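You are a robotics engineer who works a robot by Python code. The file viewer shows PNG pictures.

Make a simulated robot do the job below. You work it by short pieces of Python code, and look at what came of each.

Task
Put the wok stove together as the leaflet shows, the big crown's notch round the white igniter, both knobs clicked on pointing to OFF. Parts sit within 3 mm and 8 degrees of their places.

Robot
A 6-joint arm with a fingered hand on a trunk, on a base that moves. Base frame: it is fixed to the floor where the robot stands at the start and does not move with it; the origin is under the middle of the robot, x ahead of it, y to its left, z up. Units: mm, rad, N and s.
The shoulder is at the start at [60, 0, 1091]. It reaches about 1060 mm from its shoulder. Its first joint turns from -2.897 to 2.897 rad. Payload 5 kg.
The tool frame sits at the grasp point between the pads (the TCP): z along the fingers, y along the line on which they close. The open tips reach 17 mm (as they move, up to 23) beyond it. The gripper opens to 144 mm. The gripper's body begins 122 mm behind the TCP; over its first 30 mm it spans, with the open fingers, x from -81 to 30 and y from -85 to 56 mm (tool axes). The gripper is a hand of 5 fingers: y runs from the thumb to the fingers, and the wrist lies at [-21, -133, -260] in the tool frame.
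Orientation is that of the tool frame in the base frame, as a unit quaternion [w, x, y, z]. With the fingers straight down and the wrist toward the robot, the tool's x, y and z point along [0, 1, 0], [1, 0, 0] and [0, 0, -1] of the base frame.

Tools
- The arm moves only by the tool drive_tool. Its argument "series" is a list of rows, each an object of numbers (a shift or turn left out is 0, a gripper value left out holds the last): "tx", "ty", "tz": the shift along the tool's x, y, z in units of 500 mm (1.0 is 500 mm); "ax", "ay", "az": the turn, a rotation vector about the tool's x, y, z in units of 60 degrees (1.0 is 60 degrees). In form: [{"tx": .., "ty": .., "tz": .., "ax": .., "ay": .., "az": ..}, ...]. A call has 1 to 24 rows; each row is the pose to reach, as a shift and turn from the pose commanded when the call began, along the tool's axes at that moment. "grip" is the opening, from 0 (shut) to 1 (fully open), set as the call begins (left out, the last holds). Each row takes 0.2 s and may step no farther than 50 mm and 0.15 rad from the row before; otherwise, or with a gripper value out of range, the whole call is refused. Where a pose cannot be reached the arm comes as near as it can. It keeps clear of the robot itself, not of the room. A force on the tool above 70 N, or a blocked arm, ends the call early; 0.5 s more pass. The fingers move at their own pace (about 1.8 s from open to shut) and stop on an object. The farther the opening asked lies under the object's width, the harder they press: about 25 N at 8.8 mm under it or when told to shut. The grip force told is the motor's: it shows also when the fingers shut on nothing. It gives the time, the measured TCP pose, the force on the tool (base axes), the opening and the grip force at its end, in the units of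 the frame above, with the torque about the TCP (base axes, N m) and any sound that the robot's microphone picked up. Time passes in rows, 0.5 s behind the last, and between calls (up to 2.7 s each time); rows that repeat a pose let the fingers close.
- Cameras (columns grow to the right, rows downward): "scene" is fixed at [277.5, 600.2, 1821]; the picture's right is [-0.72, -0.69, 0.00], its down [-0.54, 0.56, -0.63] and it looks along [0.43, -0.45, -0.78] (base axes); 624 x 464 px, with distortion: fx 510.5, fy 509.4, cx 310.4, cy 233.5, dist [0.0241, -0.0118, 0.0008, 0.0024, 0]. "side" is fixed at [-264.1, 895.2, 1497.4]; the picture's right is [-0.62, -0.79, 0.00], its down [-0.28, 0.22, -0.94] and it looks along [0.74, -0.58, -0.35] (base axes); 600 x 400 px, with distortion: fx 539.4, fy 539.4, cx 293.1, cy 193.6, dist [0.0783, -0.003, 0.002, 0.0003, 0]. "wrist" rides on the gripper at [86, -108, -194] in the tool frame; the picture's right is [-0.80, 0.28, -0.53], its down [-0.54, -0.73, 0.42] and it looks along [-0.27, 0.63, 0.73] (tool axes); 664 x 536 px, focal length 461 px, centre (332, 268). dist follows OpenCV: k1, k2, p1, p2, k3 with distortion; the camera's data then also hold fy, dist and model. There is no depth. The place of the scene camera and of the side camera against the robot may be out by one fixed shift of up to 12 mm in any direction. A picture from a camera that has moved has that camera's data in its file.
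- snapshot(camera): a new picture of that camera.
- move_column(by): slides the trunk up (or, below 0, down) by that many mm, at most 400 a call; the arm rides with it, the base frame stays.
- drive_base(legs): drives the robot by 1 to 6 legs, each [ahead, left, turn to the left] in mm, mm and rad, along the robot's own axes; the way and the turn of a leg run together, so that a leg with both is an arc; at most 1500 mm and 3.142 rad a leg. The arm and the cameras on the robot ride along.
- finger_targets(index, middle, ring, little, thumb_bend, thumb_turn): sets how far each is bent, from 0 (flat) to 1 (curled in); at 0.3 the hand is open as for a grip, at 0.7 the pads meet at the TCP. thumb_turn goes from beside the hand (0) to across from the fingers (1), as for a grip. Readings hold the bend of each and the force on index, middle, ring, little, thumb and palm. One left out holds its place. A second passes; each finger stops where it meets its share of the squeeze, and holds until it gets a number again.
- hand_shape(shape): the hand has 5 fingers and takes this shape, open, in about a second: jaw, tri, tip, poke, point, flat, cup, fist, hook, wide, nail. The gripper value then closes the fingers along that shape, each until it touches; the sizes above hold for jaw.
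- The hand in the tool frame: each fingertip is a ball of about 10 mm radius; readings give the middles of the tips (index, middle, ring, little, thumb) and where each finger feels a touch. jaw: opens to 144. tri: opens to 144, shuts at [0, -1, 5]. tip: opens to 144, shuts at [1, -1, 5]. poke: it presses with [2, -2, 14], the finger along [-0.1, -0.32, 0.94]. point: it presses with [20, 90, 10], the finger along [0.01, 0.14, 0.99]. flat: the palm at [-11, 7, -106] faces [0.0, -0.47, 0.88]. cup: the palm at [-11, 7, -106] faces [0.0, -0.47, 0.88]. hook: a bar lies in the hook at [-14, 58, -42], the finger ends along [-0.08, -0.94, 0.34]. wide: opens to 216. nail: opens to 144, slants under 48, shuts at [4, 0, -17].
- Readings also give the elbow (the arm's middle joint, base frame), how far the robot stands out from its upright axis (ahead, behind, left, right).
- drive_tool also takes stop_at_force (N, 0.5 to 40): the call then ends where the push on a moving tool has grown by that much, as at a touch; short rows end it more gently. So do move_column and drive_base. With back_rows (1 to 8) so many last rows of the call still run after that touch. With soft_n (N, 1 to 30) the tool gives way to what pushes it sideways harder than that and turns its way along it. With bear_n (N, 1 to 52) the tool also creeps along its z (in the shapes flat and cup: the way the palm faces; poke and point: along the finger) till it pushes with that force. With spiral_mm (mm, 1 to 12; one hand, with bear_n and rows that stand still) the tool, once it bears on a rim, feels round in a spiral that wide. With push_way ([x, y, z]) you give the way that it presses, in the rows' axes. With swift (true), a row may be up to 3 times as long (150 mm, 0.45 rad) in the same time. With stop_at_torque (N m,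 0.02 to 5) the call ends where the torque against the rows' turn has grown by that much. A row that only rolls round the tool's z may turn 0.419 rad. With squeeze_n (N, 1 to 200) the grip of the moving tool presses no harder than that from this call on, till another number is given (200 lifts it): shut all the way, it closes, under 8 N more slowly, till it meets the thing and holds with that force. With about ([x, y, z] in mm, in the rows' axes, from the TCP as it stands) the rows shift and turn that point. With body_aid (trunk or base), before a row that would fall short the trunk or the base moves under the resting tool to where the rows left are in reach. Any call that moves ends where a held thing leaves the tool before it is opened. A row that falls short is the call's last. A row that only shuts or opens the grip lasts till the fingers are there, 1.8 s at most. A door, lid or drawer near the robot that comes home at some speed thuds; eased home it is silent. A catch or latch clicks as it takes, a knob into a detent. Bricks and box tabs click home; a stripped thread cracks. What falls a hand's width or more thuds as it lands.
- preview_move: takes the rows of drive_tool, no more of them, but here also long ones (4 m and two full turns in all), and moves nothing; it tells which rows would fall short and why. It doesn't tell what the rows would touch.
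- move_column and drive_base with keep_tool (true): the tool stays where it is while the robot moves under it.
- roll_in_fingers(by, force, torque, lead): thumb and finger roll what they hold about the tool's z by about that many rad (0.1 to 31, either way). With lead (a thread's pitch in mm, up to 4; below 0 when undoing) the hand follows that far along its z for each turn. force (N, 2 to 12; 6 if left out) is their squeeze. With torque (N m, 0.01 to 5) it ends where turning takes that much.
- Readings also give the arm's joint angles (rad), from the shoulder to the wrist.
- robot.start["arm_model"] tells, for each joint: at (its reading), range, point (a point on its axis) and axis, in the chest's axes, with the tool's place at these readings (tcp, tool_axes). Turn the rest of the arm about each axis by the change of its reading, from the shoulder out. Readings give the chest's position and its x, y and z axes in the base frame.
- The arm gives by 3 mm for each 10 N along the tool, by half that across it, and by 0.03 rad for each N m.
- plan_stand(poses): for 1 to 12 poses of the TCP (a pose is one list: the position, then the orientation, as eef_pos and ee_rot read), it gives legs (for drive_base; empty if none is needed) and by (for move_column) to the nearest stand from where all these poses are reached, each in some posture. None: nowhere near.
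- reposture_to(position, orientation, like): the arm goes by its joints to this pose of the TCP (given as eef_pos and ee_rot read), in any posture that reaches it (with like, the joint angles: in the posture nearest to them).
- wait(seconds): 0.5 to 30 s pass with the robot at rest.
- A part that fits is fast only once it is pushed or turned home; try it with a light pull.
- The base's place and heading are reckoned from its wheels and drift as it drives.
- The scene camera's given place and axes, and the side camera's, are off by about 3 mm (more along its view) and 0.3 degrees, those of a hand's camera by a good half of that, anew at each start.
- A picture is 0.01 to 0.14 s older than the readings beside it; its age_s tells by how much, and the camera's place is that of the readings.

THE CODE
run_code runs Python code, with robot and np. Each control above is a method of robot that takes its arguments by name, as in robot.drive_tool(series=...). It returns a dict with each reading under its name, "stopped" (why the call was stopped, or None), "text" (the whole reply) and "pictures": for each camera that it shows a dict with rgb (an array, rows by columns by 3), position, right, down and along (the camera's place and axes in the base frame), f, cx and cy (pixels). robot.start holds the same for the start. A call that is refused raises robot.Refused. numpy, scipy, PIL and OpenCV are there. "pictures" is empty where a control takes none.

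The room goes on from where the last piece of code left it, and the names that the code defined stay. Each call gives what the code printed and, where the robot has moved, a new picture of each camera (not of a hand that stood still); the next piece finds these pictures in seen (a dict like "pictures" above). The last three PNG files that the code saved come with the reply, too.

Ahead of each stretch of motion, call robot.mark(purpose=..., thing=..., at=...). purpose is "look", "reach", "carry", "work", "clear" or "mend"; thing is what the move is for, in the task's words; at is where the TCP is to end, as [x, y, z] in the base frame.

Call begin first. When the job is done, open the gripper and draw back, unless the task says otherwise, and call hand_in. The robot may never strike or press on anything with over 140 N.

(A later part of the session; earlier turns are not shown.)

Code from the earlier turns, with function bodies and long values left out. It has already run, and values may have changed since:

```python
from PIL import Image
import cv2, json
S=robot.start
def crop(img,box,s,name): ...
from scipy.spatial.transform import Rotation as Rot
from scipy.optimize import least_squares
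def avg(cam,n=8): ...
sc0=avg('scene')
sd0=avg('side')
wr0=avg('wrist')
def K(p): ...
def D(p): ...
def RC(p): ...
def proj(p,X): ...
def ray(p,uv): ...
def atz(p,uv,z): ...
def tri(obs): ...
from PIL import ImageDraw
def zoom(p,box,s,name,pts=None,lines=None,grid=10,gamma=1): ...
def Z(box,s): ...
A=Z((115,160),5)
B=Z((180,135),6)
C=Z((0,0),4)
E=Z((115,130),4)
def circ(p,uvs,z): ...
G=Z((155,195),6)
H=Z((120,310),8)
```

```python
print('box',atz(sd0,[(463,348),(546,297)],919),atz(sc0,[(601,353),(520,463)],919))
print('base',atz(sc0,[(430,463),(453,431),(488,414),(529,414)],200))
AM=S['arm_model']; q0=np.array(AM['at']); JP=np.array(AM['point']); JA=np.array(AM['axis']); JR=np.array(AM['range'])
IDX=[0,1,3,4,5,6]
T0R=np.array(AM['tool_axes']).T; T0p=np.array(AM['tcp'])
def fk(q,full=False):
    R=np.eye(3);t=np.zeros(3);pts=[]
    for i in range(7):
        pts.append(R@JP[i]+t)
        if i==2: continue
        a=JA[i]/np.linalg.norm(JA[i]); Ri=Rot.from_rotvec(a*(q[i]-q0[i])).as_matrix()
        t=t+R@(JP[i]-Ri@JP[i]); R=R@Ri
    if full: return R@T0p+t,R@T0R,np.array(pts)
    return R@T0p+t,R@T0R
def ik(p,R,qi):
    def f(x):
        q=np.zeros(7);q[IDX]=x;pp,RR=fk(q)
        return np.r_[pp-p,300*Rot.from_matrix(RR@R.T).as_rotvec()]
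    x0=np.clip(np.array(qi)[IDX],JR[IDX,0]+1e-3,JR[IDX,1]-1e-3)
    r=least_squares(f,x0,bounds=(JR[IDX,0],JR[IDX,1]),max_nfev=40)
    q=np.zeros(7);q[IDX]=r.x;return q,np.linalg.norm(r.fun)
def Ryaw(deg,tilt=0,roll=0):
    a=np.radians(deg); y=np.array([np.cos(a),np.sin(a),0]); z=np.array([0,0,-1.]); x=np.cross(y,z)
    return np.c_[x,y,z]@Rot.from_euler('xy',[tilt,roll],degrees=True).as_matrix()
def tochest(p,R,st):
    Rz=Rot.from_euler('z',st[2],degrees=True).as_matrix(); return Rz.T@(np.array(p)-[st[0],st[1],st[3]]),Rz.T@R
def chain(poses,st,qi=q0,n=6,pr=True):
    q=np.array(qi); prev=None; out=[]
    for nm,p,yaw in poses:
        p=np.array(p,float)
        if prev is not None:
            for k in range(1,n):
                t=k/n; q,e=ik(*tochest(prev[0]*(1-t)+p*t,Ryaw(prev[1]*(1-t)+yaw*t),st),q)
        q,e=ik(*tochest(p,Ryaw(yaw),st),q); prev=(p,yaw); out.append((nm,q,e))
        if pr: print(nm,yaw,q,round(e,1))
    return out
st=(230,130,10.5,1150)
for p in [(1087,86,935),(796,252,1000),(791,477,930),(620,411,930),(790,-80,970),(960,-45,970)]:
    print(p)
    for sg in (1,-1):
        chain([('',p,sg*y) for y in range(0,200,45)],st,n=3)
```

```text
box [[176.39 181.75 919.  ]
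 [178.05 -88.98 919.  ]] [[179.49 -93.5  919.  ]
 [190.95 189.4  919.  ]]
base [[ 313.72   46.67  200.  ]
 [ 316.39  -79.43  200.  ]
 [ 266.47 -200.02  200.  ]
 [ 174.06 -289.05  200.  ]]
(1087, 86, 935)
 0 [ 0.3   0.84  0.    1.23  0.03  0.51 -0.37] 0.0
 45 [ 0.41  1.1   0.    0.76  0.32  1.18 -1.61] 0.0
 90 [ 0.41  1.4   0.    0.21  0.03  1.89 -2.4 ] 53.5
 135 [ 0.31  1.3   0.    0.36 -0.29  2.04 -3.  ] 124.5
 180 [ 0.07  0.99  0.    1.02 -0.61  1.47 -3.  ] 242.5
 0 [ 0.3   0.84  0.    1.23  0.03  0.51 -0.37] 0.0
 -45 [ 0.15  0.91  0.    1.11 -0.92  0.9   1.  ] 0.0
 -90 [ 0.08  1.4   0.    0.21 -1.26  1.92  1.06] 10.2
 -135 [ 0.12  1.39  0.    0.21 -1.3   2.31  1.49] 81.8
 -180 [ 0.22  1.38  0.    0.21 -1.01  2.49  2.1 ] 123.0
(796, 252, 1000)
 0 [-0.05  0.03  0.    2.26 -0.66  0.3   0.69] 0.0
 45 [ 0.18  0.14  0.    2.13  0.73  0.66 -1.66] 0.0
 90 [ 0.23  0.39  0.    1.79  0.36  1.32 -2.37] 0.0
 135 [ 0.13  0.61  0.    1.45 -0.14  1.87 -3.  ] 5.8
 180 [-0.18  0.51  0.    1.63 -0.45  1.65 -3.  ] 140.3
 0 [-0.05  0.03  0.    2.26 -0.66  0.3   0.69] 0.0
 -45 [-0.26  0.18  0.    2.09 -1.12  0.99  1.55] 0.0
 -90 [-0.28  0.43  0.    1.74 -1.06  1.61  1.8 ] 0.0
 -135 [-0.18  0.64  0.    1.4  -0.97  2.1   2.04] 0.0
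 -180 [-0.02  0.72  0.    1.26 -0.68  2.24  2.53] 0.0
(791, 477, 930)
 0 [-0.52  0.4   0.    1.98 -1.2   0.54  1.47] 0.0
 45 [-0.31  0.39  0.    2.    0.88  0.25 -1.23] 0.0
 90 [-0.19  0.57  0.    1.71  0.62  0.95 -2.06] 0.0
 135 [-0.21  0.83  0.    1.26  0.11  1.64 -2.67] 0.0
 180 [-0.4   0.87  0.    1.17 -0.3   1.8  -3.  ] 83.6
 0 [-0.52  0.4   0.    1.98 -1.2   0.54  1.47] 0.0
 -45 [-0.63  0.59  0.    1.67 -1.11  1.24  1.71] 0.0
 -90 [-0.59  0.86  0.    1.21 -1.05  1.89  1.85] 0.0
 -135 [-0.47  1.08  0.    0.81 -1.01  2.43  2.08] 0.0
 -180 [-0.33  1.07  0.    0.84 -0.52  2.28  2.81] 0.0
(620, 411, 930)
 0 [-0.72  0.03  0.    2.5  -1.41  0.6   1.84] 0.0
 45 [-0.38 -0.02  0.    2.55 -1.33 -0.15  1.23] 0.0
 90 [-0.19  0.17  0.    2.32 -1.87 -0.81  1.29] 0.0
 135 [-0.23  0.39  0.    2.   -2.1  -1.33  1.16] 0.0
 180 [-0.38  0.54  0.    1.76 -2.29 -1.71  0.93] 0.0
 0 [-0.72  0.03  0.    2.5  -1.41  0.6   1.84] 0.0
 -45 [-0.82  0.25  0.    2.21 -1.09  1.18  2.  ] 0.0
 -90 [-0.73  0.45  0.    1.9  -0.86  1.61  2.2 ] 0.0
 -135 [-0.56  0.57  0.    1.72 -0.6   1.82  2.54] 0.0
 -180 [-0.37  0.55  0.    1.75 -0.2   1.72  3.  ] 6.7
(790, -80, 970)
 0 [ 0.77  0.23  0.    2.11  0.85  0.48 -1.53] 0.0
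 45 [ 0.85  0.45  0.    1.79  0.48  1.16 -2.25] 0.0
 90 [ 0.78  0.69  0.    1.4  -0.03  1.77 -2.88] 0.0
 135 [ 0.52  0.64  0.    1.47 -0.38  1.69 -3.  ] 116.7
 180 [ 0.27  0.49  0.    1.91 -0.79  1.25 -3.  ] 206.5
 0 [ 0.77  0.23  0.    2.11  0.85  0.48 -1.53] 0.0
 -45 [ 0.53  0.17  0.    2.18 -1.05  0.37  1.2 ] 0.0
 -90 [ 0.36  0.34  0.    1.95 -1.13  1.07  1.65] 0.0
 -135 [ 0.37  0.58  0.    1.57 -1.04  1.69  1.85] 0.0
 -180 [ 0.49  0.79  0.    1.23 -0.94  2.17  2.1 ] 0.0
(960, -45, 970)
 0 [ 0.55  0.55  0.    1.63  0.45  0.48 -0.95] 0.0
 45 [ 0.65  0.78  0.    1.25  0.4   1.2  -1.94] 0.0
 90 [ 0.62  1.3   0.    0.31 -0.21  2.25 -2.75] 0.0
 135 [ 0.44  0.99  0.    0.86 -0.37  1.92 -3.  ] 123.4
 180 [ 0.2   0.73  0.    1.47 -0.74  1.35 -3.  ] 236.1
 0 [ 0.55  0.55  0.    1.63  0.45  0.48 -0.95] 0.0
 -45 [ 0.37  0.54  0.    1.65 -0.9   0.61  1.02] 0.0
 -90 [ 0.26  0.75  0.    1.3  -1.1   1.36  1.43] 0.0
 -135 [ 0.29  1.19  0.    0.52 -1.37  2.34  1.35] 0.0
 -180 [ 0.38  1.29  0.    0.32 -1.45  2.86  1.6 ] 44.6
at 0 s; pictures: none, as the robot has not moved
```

```python
print('knobB',atz(sc0,[B(535,423),B(574,420),B(533,420),B(622,415)],942))
print('knobA',atz(sc0,[B(948,602),B(949,572),B(945,610),B(953,538)],942))
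print('sock',atz(sc0,[G(486,106),G(852,298),G(568,638),G(184,405)],997))
print('rack',atz(sc0,[B(675,72),B(793,126),B(918,181),B(1050,241)],972))
seq=[('start',(707,-151,1163),0),('pre',(1087,86,1040),25),('crown',(1087,86,940),25),('up',(1060,70,1080),25),('hov',(796,252,1060),-96),('set',(796,252,1005),-96),
('up',(796,252,1090),-96),('ring',(791,477,1030),-10),('ring',(791,477,932),-10),('up',(791,477,1070),-10),('set',(796,252,1025),-20),('up',(796,252,1080),-20),
('sc',(700,402,945),-25),('set',(796,252,1025),-25),('cap',(620,411,932),-25),('set',(796,252,1035),-25),
('up',(796,252,1100),-25),('s1',(790,-75,1040),-169),('s1',(790,-75,965),-169),('s1',(790,-75,1100),-169),('BL',(860,347,1040),-34),
('s2',(845,-65,965),11),('FL',(700,315,1040),-124),('s3',(900,-55,965),11),('FR',(730,157,1040),-34),('s4',(955,-45,965),11),('BR',(890,188,1040),56),
('kA',(726,38,940),40),('L',(645,265,1010),-79),('kB',(845,85,940),-44),('R',(659,187,1010),-79)]
o=chain(seq,(255,100,0,1090))
def quat(R): q=Rot.from_matrix(R).as_quat(); return [q[3],q[0],q[1],q[2]]
r=robot.plan_stand(poses=[list(p)+quat(Ryaw(y)) for n,p,y in seq if n in('crown','cap','s1','BL','FL','BR','L','R')]); print(r['text'])
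zoom(sc0,(185,140,250,192),16,'a.png',gamma=.7)
zoom(sd0,(205,168,260,200),18,'b.png',gamma=.7)
```

```text
knobB [[893.19  92.44 942.  ]
 [883.4   80.99 942.  ]
 [894.89  91.9  942.  ]
 [871.81  66.4  942.  ]]
knobA [[718.76  49.01 942.  ]
 [727.97  38.09 942.  ]
 [717.06  52.58 942.  ]
 [737.82  24.76 942.  ]]
sock [[891.24 187.5  997.  ]
 [735.47 159.28 997.  ]
 [705.69 316.03 997.  ]
 [864.24 343.19 997.  ]]
rack [[971.84 -64.41 972.  ]
 [914.07 -74.21 972.  ]
 [855.74 -85.16 972.  ]
 [795.5  -95.5  972.  ]]
start 0 [ 0.81 -0.21  0.    1.93  0.21  1.19 -1.33] 0.0
pre 25 [ 0.14  0.69  0.    1.06  0.17  1.02 -1.04] 0.0
crown 25 [ 0.14  0.76  0.    1.2   0.33  0.8  -1.11] 0.0
up 25 [ 0.17  0.6   0.    1.12  0.15  1.07 -1.07] 0.0
hov -96 [-0.54  0.33  0.    1.56 -1.19  2.05  1.59] 0.0
set -96 [-0.54  0.38  0.    1.64 -1.11  1.89  1.73] 0.0
up -96 [-0.54  0.32  0.    1.51 -1.25  2.14  1.51] 0.0
ring -10 [-0.84  0.24  0.    1.76 -0.99  1.05  1.11] 0.0
ring -10 [-0.84  0.35  0.    1.86 -1.08  0.87  1.38] 0.0
up -10 [-0.84  0.2   0.    1.7  -0.98  1.14  1.02] 0.0
set -20 [-0.47 -0.08  0.    2.14 -0.94  0.86  1.05] 0.0
up -20 [-0.47 -0.13  0.    2.06 -0.89  0.99  0.89] 0.0
sc -25 [-0.92  0.13  0.    2.14 -1.12  1.08  1.61] 0.0
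set -25 [-0.49 -0.06  0.    2.12 -0.98  0.93  1.13] 0.0
cap -25 [-1.1   0.06  0.    2.25 -1.12  1.15  1.74] 0.0
set -25 [-0.49 -0.07  0.    2.11 -0.97  0.96  1.1 ] 0.0
up -25 [-0.49 -0.12  0.    2.   -0.94  1.11  0.92] 0.0
s1 -169 [ 0.21  0.52  0.    1.33 -1.17  2.41  1.82] 0.0
s1 -169 [ 0.21  0.58  0.    1.42 -0.99  2.15  2.03] 0.0
s1 -169 [ 0.21  0.5   0.    1.22 -1.42  2.71  1.54] 0.0
BL -34 [-0.62  0.26  0.    1.71 -1.05  1.23  1.2 ] 0.0
s2 11 [ 0.48  0.17  0.    2.02  0.62  0.65 -1.44] 0.0
FL -124 [-0.65  0.35  0.    1.58 -1.04  2.3   1.98] 0.0
s3 11 [ 0.41  0.29  0.    1.87  0.55  0.64 -1.31] 0.0
FR -34 [-0.37 -0.32  0.    2.33 -0.98  1.01  1.09] 0.0
s4 11 [ 0.36  0.4   0.    1.7   0.47  0.65 -1.18] 0.0
BR 56 [ 0.07  0.25  0.    1.72  0.4   1.1  -1.7 ] 0.0
kA 40 [ 0.47 -0.02  0.    2.33  0.66  0.91 -2.05] 0.0
L -79 [-0.8  -0.02  0.    2.12 -1.06  1.76  1.8 ] 0.0
kB -44 [-0.15  0.13  0.    2.14 -1.1   0.75  1.4 ] 0.0
R -79 [-0.62 -0.13  0.    2.23 -1.09  1.65  1.72] 0.0
legs: [[300.0, 0.0, 0.0]]
by: 0.0
at 0 s; pictures: scene, wrist, side, a.png, b.png
```

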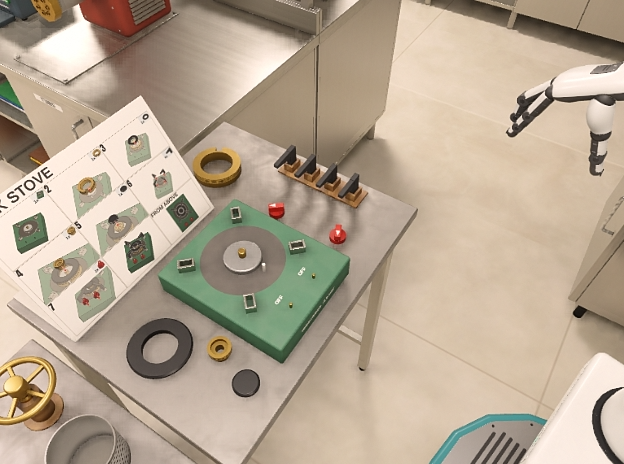

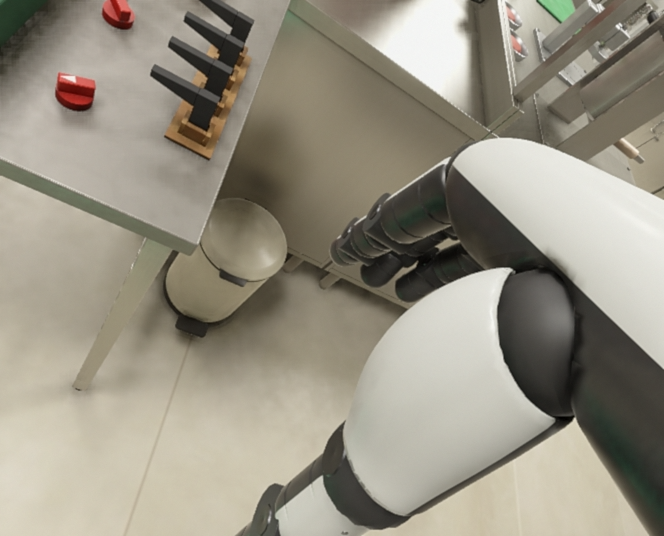

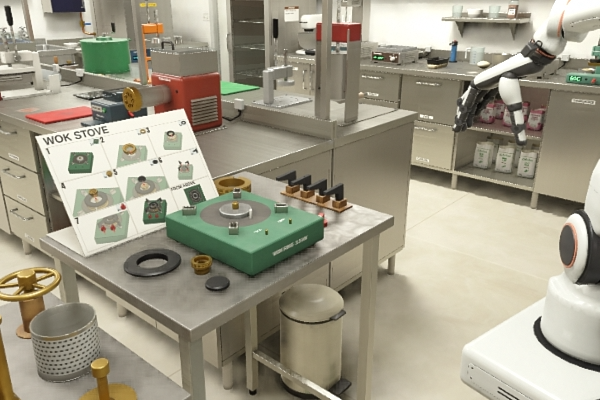

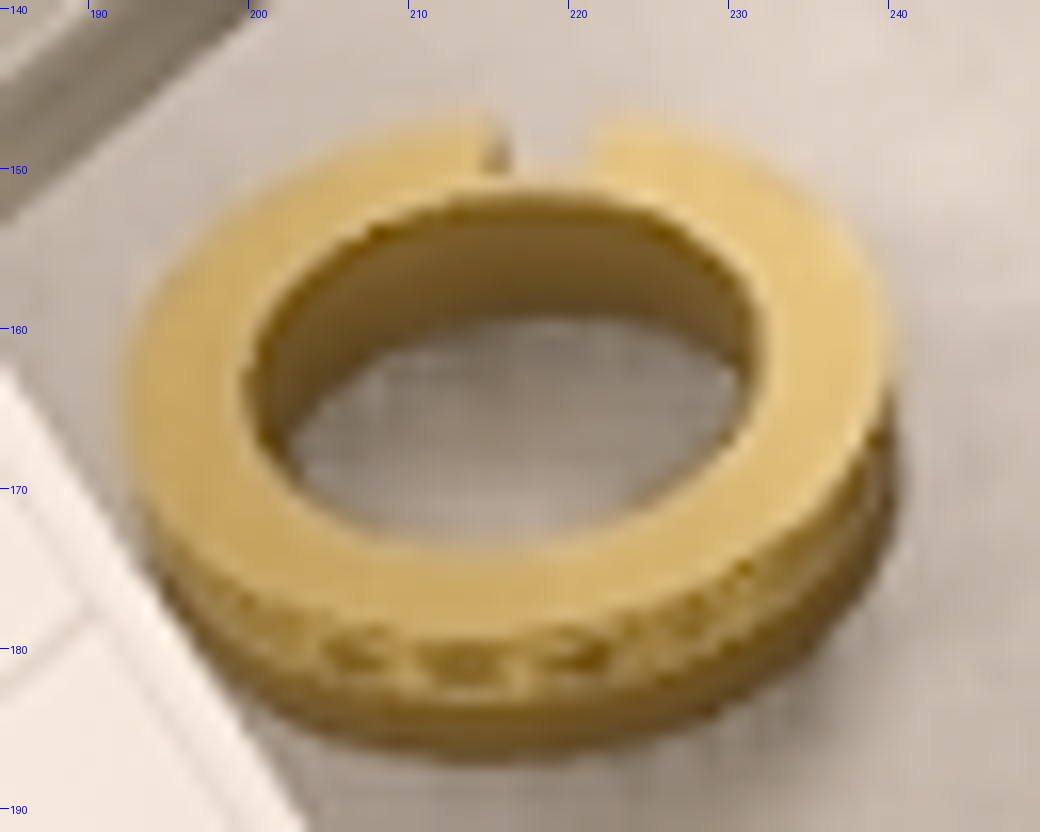

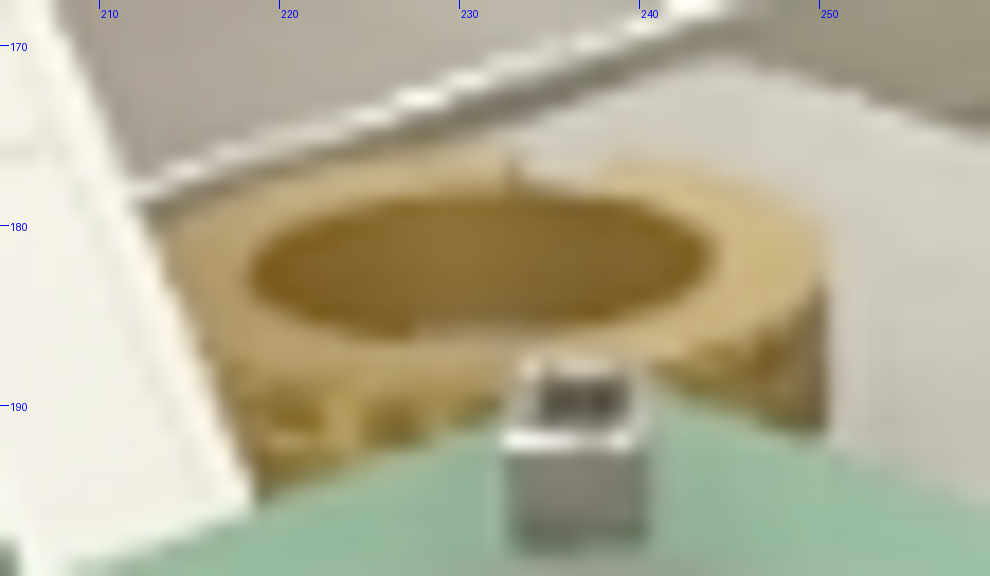

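```python
print(atz(sc0,[(578,314),(364,369)],0))
o=chain(seq,(270,60,0,1090),pr=False); print(max(e for n,q,e in o))
WV=[]  # wrist views
LOG=[]
def show(r,keys=('stopped','time','eef_pos','ee_rot','contact_force','wrist_torque','grip_width','grip_force','finger forces','joint angles')):
    global last
    last=r; LOG.append(r)
    print(' | '.join(f"{k}: {r.get(k)}" for k in keys))
    ex=[l for l in r['text'].split('\n') if l.split(':')[0] not in S]
    if ex: print('   ',ex)
robot.mark(purpose='reach',thing='big crown',at=[1087,86,940])
r=robot.drive_base(legs=[[270,60,0]]); print(r['text'])
r=robot.hand_shape(shape='tri'); print(r['text']); last=r
```

```text
[[ 218.67 -901.96    0.  ]
 [ 689.21 -125.42    0.  ]]
5.0153844971401714e-12
time: 2.2
eef_pos: [719.2, -191.3, 1163.0]
ee_rot: [0.0, 0.707, 0.707, -0.001]
contact_force: [0.3, -0.3, 0.2]
wrist_torque: [0.01, 0.01, 0.0]
grip_width: 143.9
grip_force: 0.1
shape: jaw
bend: [0.3, 0.3, 0.3, 0.3, 0.3, 0.97]
finger forces: [0.0, 0.1, 0.0, 0.0, 0.1, 0.1]
fingertips: [[8.6, 81.7, 4.4], [-16.1, 82.2, 6.0], [-39.0, 82.8, 0.0], [-61.1, 80.2, -26.4], [0.0, -82.8, 3.1]]
joint angles: [0.81, -0.211, 0.0, 1.929, 0.211, 1.192, -1.33]
elbow: [301.2, 85.6, 1443.4]
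trunk travel left (down, up): [-500.0, 90.0]
robot x, y, heading: [267.0, 62.2, -0.005]
stands out: [560.0, 319.0, 319.0, 340.0]
chest position: [267.0, 60.4, 1091.3]
chest axes: [[1.0, -0.0003, -0.0004], [0.0003, 1.0, 0.0001], [0.0004, -0.0001, 1.0]]
time: 3.1
eef_pos: [719.0, -191.3, 1163.2]
ee_rot: [0.0, 0.708, 0.707, 0.0]
contact_force: [-0.6, -0.1, -0.1]
wrist_torque: [-0.05, -0.03, 0.01]
grip_width: 142.2
grip_force: 0.0
shape: tri
bend: [0.31, 0.3, 0.93, 0.93, 0.31, 0.97]
finger forces: [0.0, 0.1, 0.0, 0.0, 0.0, 0.0]
fingertips: [[11.9, 81.6, 4.8], [-12.5, 82.2, 6.6], [-36.5, -11.0, -73.0], [-52.1, -12.8, -79.5], [0.0, -82.8, 3.1]]
joint angles: [0.81, -0.213, 0.0, 1.93, 0.211, 1.19, -1.33]
elbow: [301.2, 85.6, 1443.4]
trunk travel left (down, up): [-500.0, 90.0]
robot x, y, heading: [267.1, 62.3, -0.005]
stands out: [560.0, 319.0, 319.0, 340.0]
chest position: [266.9, 60.4, 1091.3]
chest axes: [[1.0, -0.0003, -0.0002], [0.0003, 1.0, 0.0001], [0.0002, -0.0001, 1.0]]
at 3 s; pictures: scene, wrist, side
```

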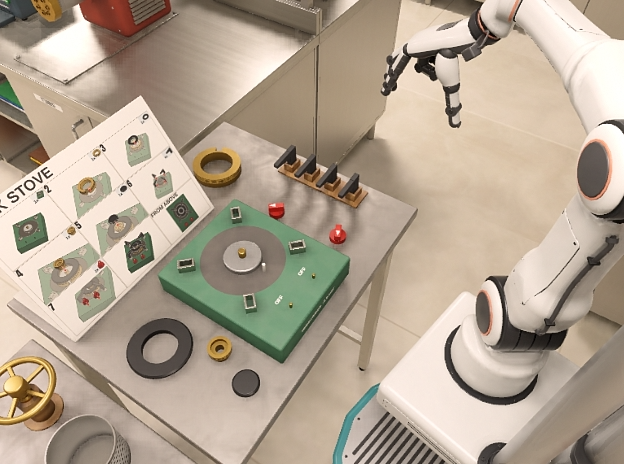

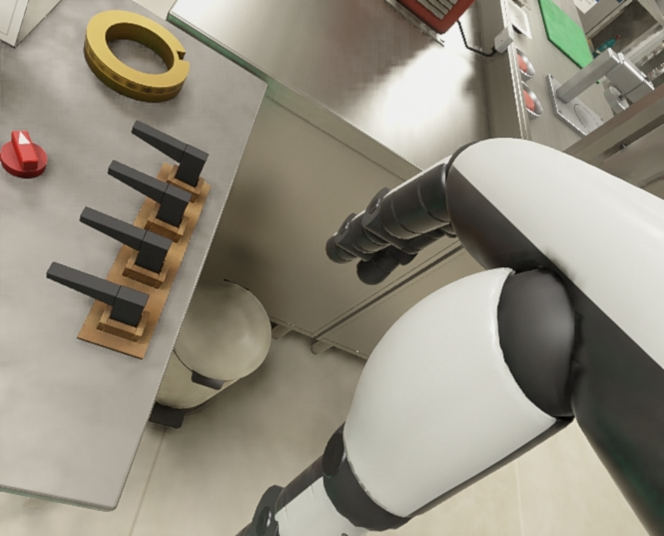

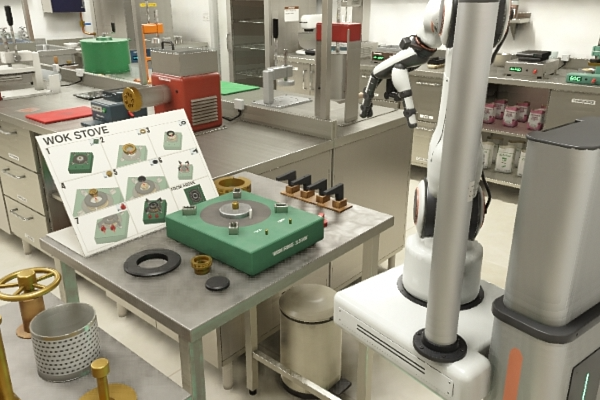

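```python
def q2R(q): return Rot.from_quat([q[1],q[2],q[3],q[0]]).as_matrix()
def avg(cam,n=8):
    rs=[robot.snapshot(camera=cam) for i in range(n)]
    ps=[r['pictures'][cam] for r in rs]
    p=dict(ps[-1]); a=np.array([q['rgb'].astype(float) for q in ps])
    for k in('position','right','down','along'): p[k]=np.mean([q[k] for q in ps],0)
    p['rgb']=np.clip(a.mean(0)+.5,0,255).astype(np.uint8); p['cam']=cam
    if 'eef_pos' in rs[-1]:
        p['tp']=np.mean([r['eef_pos'] for r in rs],0); p['tR']=q2R(rs[-1]['ee_rot'])
    return p
sc0['cam']='scene';sd0['cam']='side';wr0['cam']='wrist'
w1=avg('wrist'); sc1=avg('scene'); sd1=avg('side')
print({k:v for k,v in w1.items() if k!='rgb'})
for w,rr in((wr0,S),(w1,last)):
    Rt=q2R(rr['ee_rot']); print(Rt.T@(w['position']-rr['eef_pos']),np.round(RC(w)@Rt,4).tolist())
zoom(w1,(0,0,280,190),4,'a.png',grid=20,gamma=.8)
zoom(w1,(30,150,250,370),5,'b.png',grid=20,gamma=.6)
```

```text
{'position': array([ 611.5, -104. , 1357.5]), 'right': array([ 0.28, -0.8 ,  0.53]), 'down': array([-0.73, -0.54, -0.42]), 'along': array([ 0.63, -0.27, -0.73]), 'f': 461.2, 'cx': 332.0, 'cy': 268.0, 'age_s': 0.034, 'cam': 'wrist'}
[  87.6 -107.9 -194.2] [[-0.7962, 0.2839, -0.5343], [-0.5425, -0.7261, 0.4225], [-0.268, 0.6262, 0.7321]]
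[  87.15 -107.62 -194.3 ] [[-0.7969, 0.2836, -0.5333], [-0.5418, -0.726, 0.4236], [-0.267, 0.6265, 0.7322]]
at 3 s; pictures: a.png, b.png
```

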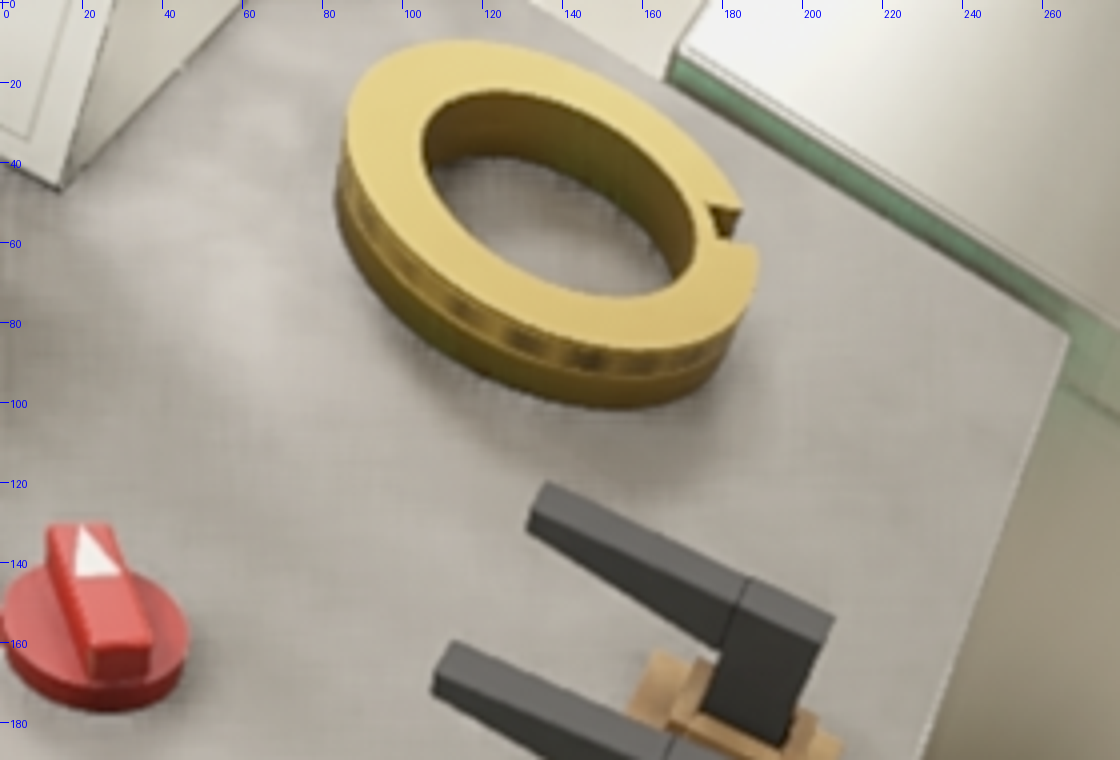

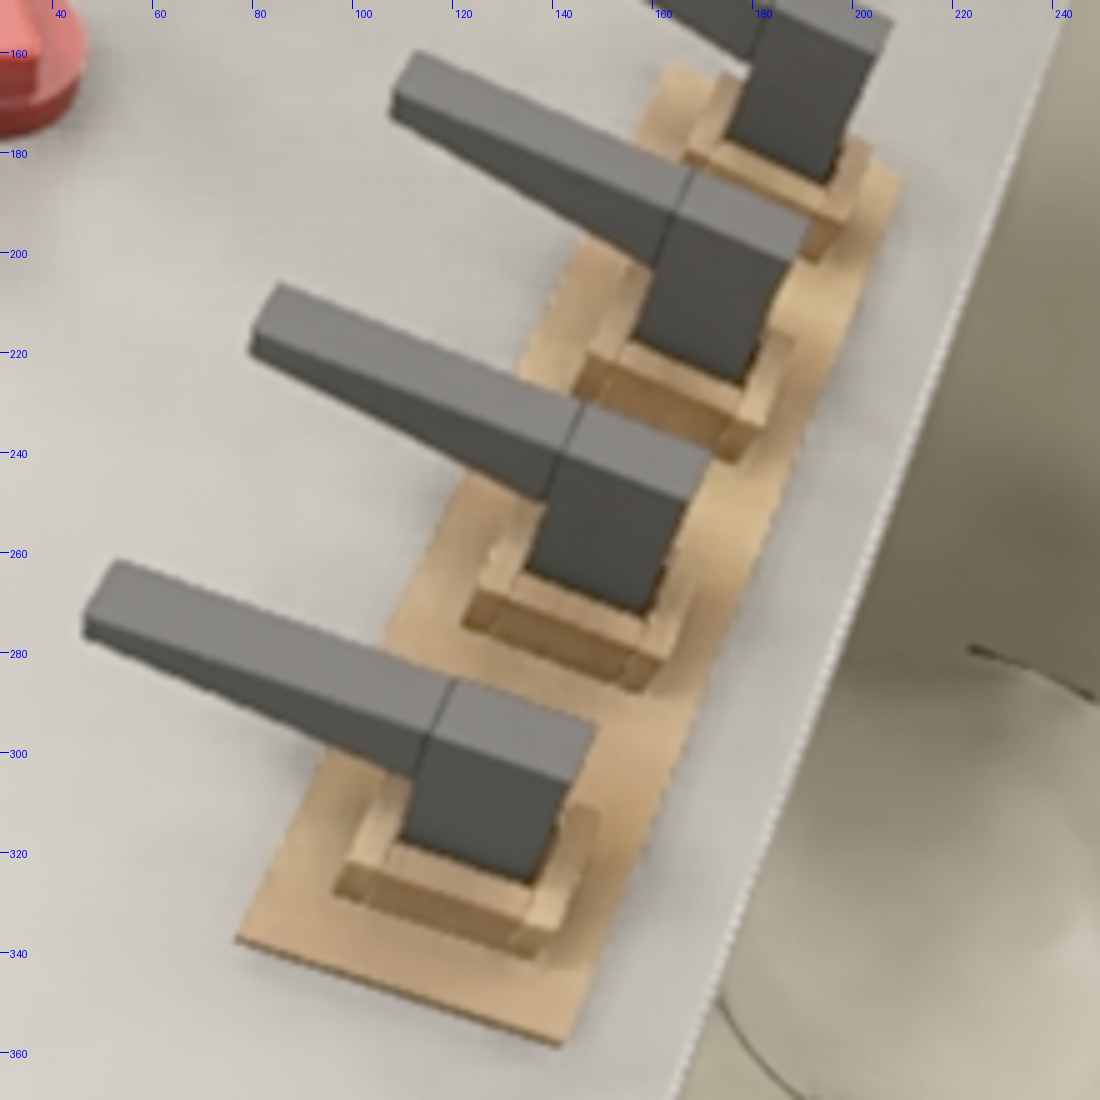

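```python
F=Z((30,150),5)
for n,o in dict(
 plate1=[(wr0,C(657,542)),(w1,F(236,937))],
 plate2=[(wr0,C(838,634)),(w1,F(563,1044))],
 plate1b=[(sd0,A(1127,259)),(sc0,B(1056,434)),(w1,F(236,937))],
 tip1=[(wr0,C(618,257)),(w1,F(118,558))],
 back1=[(wr0,C(880,390)),(w1,F(598,724))],
 lf=[(sc0,B(206,436)),(w1,C(61,190))],
 ).items(): print(n,*tri(o))
cin=[C(*q) for q in [(422,145),(445,104),(500,91),(600,122),(680,195),(696,243),(670,285),(615,297),(520,268),(445,200)]]
for z in(935,940,945,950): print(z,*circ(w1,cin,z), atz(w1,[C(741,209),C(755,245),C(706,205),C(716,238)],z)[:,:2].tolist())
from scipy.spatial.transform import Slerp
from scipy.interpolate import CubicSpline, PchipInterpolator
def cur():
    return np.array(last['eef_pos'],float),q2R(last['ee_rot'])
CMD=[None,None]
def rows_to(P,Rs,base=None):
    p0,R0=base if base is not None else CMD
    rows=[]
    for p,R in zip(P,Rs):
        t=R0.T@(np.array(p)-p0)/500; a=Rot.from_matrix(R0.T@R).as_rotvec()/np.radians(60)
        rows.append(dict(tx=float(t[0]),ty=float(t[1]),tz=float(t[2]),ax=float(a[0]),ay=float(a[1]),az=float(a[2])))
    return rows
def yaw_of(R): return np.degrees(np.arctan2(R[1,1],R[0,1]))
YAW=[0.]
def path(wps,vmax=42,wmax=7.8,nmin=2,n=None):
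    # wps: list of (x,y,z,yaw); smooth, eased path from the commanded pose
    W=np.array([[*CMD[0],YAW[0]]]+[list(w) for w in wps],float)
    sc=np.array([1/vmax]*3+[1/wmax])
    d=np.maximum(np.linalg.norm(np.diff(W[:,:3],axis=0),axis=1)/vmax,np.abs(np.diff(W[:,3]))/wmax)
    u=np.r_[0,np.cumsum(np.maximum(d,1e-3))]; sp=PchipInterpolator(u,W) if len(W)>2 else (lambda s:W[0]+np.outer(s/u[-1],W[1]-W[0]))
    s=np.linspace(0,u[-1],400); Q=sp(s)
    dd=np.maximum(np.linalg.norm(np.diff(Q[:,:3],axis=0),axis=1)/vmax,np.abs(np.diff(Q[:,3]))/wmax); L=np.r_[0,np.cumsum(dd)]
    N=n or max(nmin,int(np.ceil(L[-1]+1.8)))
    w=np.ones(N)
    if N>2: w[0]=.5;w[-1]=.35
    if N>4: w[1]=.85;w[-2]=.7
    t=np.cumsum(w)/w.sum()*L[-1]
    return sp(np.interp(t,L,s))
def go(wps,preview=False,hold=0,vmax=42,wmax=7.8,n=None,**kw):
    Q=path(wps,vmax,wmax,n=n); Q=np.vstack([Q]+[Q[-1:]]*hold)
    if preview:
        k=np.unique(np.linspace(0,len(Q)-1,min(24,len(Q))).round().astype(int))
        r=robot.preview_move(series=rows_to(Q[k,:3],[Ryaw(y) for y in Q[k,3]])); print(len(Q),'rows;',r['text']); return
    for i in range(0,len(Q),24):
        q=Q[i:i+24]
        r=robot.drive_tool(series=rows_to(q[:,:3],[Ryaw(y) for y in q[:,3]]),**kw); show(r)
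        if r['stopped']:
            CMD[:]=cur(); y=yaw_of(CMD[1]); YAW[0]=y+360*round((q[-1,3]-y)/360); return r
        CMD[:]=[q[-1,:3].copy(),Ryaw(q[-1,3])]; YAW[0]=q[-1,3]
    print('   err',cur()[0]-CMD[0],np.degrees(Rot.from_matrix(cur()[1]@CMD[1].T).as_rotvec()))
    return r
CMD[:]=cur()
go([(1060,70,1030,22)],preview=True)
```

```text
plate1 [763.76 -63.17 896.55] [array([1.36, 0.66]), array([-1.99, -0.56])]
plate2 [ 773.8  -122.17  898.99] [array([1.56, 0.6 ]), array([-2.19, -0.51])]
plate1b [757.49 -65.19 916.79] [array([-0.83,  0.87]), array([ 1.33, -1.26]), array([-1.44, -0.82])]
tip1 [787.83 -17.92 960.19] [array([1.54, 0.98]), array([-2.4 , -0.91])]
back1 [801.49 -95.23 967.45] [array([1.44, 0.66]), array([-2.09, -0.61])]
lf [1006.15  168.09  906.67] [array([0.38, 0.59]), array([ 0.94, -1.2 ])]
935 [1092.78   76.61   39.1 ] [ 0.35  0.53  0.44 -0.57 -0.5   0.28  0.25  0.41 -0.11 -1.09] [[1137.7270437519483, 40.20123718361498], [1127.409872768419, 29.435057080083965], [1128.695964585595, 47.99845994277152], [1118.5689897154755, 38.76774856984099]]
940 [1087.08   74.47   38.64] [ 0.34  0.52  0.44 -0.56 -0.49  0.28  0.25  0.41 -0.11 -1.08] [[1131.4995047726352, 38.49471366664909], [1121.304430487136, 27.85594397854453], [1122.5753022828071, 46.199661600253506], [1112.5681732691385, 37.07818941516831]]
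945 [1081.39   72.34   38.17] [ 0.34  0.52  0.43 -0.56 -0.49  0.28  0.25  0.4  -0.11 -1.07] [[1125.2719657933221, 36.78819014968323], [1115.1989882058529, 26.27683087700504], [1116.454639980019, 44.40086325773552], [1106.5673568228015, 35.38863026049563]]
950 [1075.69   70.2    37.71] [ 0.33  0.51  0.43 -0.55 -0.48  0.27  0.25  0.4  -0.11 -1.05] [[1119.044426814009, 35.08166663271737], [1109.0935459245698, 24.697717775465605], [1110.333977677231, 42.60206491521751], [1100.5665403764644, 33.69907110582295]]
13 rows; every row is in reach
fingertips at the last pose, as now bent (base frame): [[1130.0, 113.0, 1025.0], [1140.0, 90.0, 1024.0], [1063.0, 34.0, 1103.0], [1068.0, 19.0, 1110.0], [982.0, 40.0, 1027.0]]
at 3 s; pictures: scene, wrist, side
```

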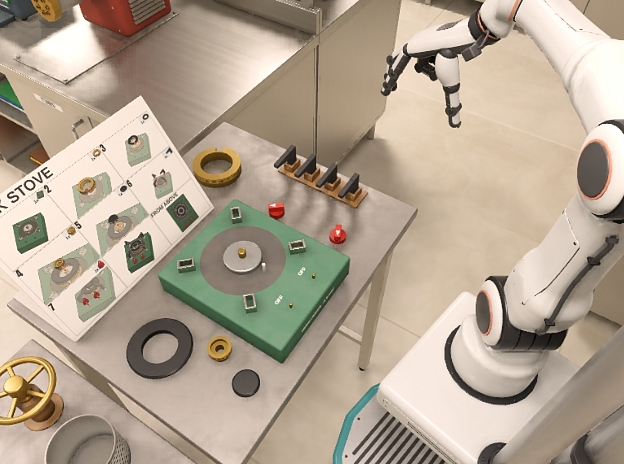

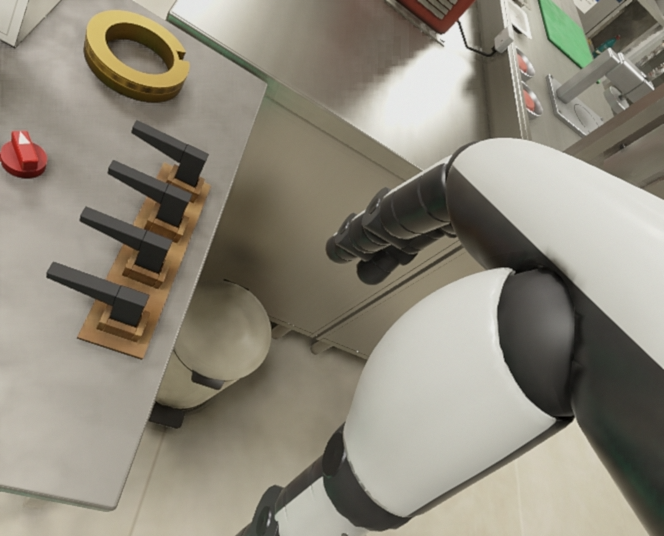

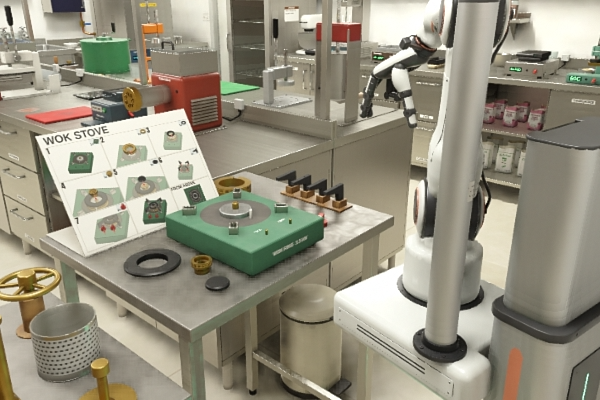

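```python
r=go([(1015,52,1040,22)])
w2=avg('wrist'); sc2=avg('scene'); sd2=avg('side')
zoom(w2,(0,0,664,536),1.8,'a.png',grid=20)
```

```text
stopped: None | time: 6.2 | eef_pos: [1015.5, 54.1, 1039.4] | ee_rot: [-0.001, 0.558, 0.83, -0.003] | contact_force: [-0.4, -0.2, 0.3] | wrist_torque: [-0.03, 0.04, -0.01] | grip_width: 142.2 | grip_force: 0.1 | finger forces: [0.0, 0.0, 0.0, 0.0, 0.0, 0.0] | joint angles: [0.131, 0.408, 0.0, 1.499, 0.25, 0.829, -1.011]
    ["joints allow a turn about the tool's z of: [2.269, -1.222]"]
   err [ 0.5  2.1 -0.6] [-0.22  0.29  0.17]
at 6 s; pictures: scene, wrist, side, a.png
```

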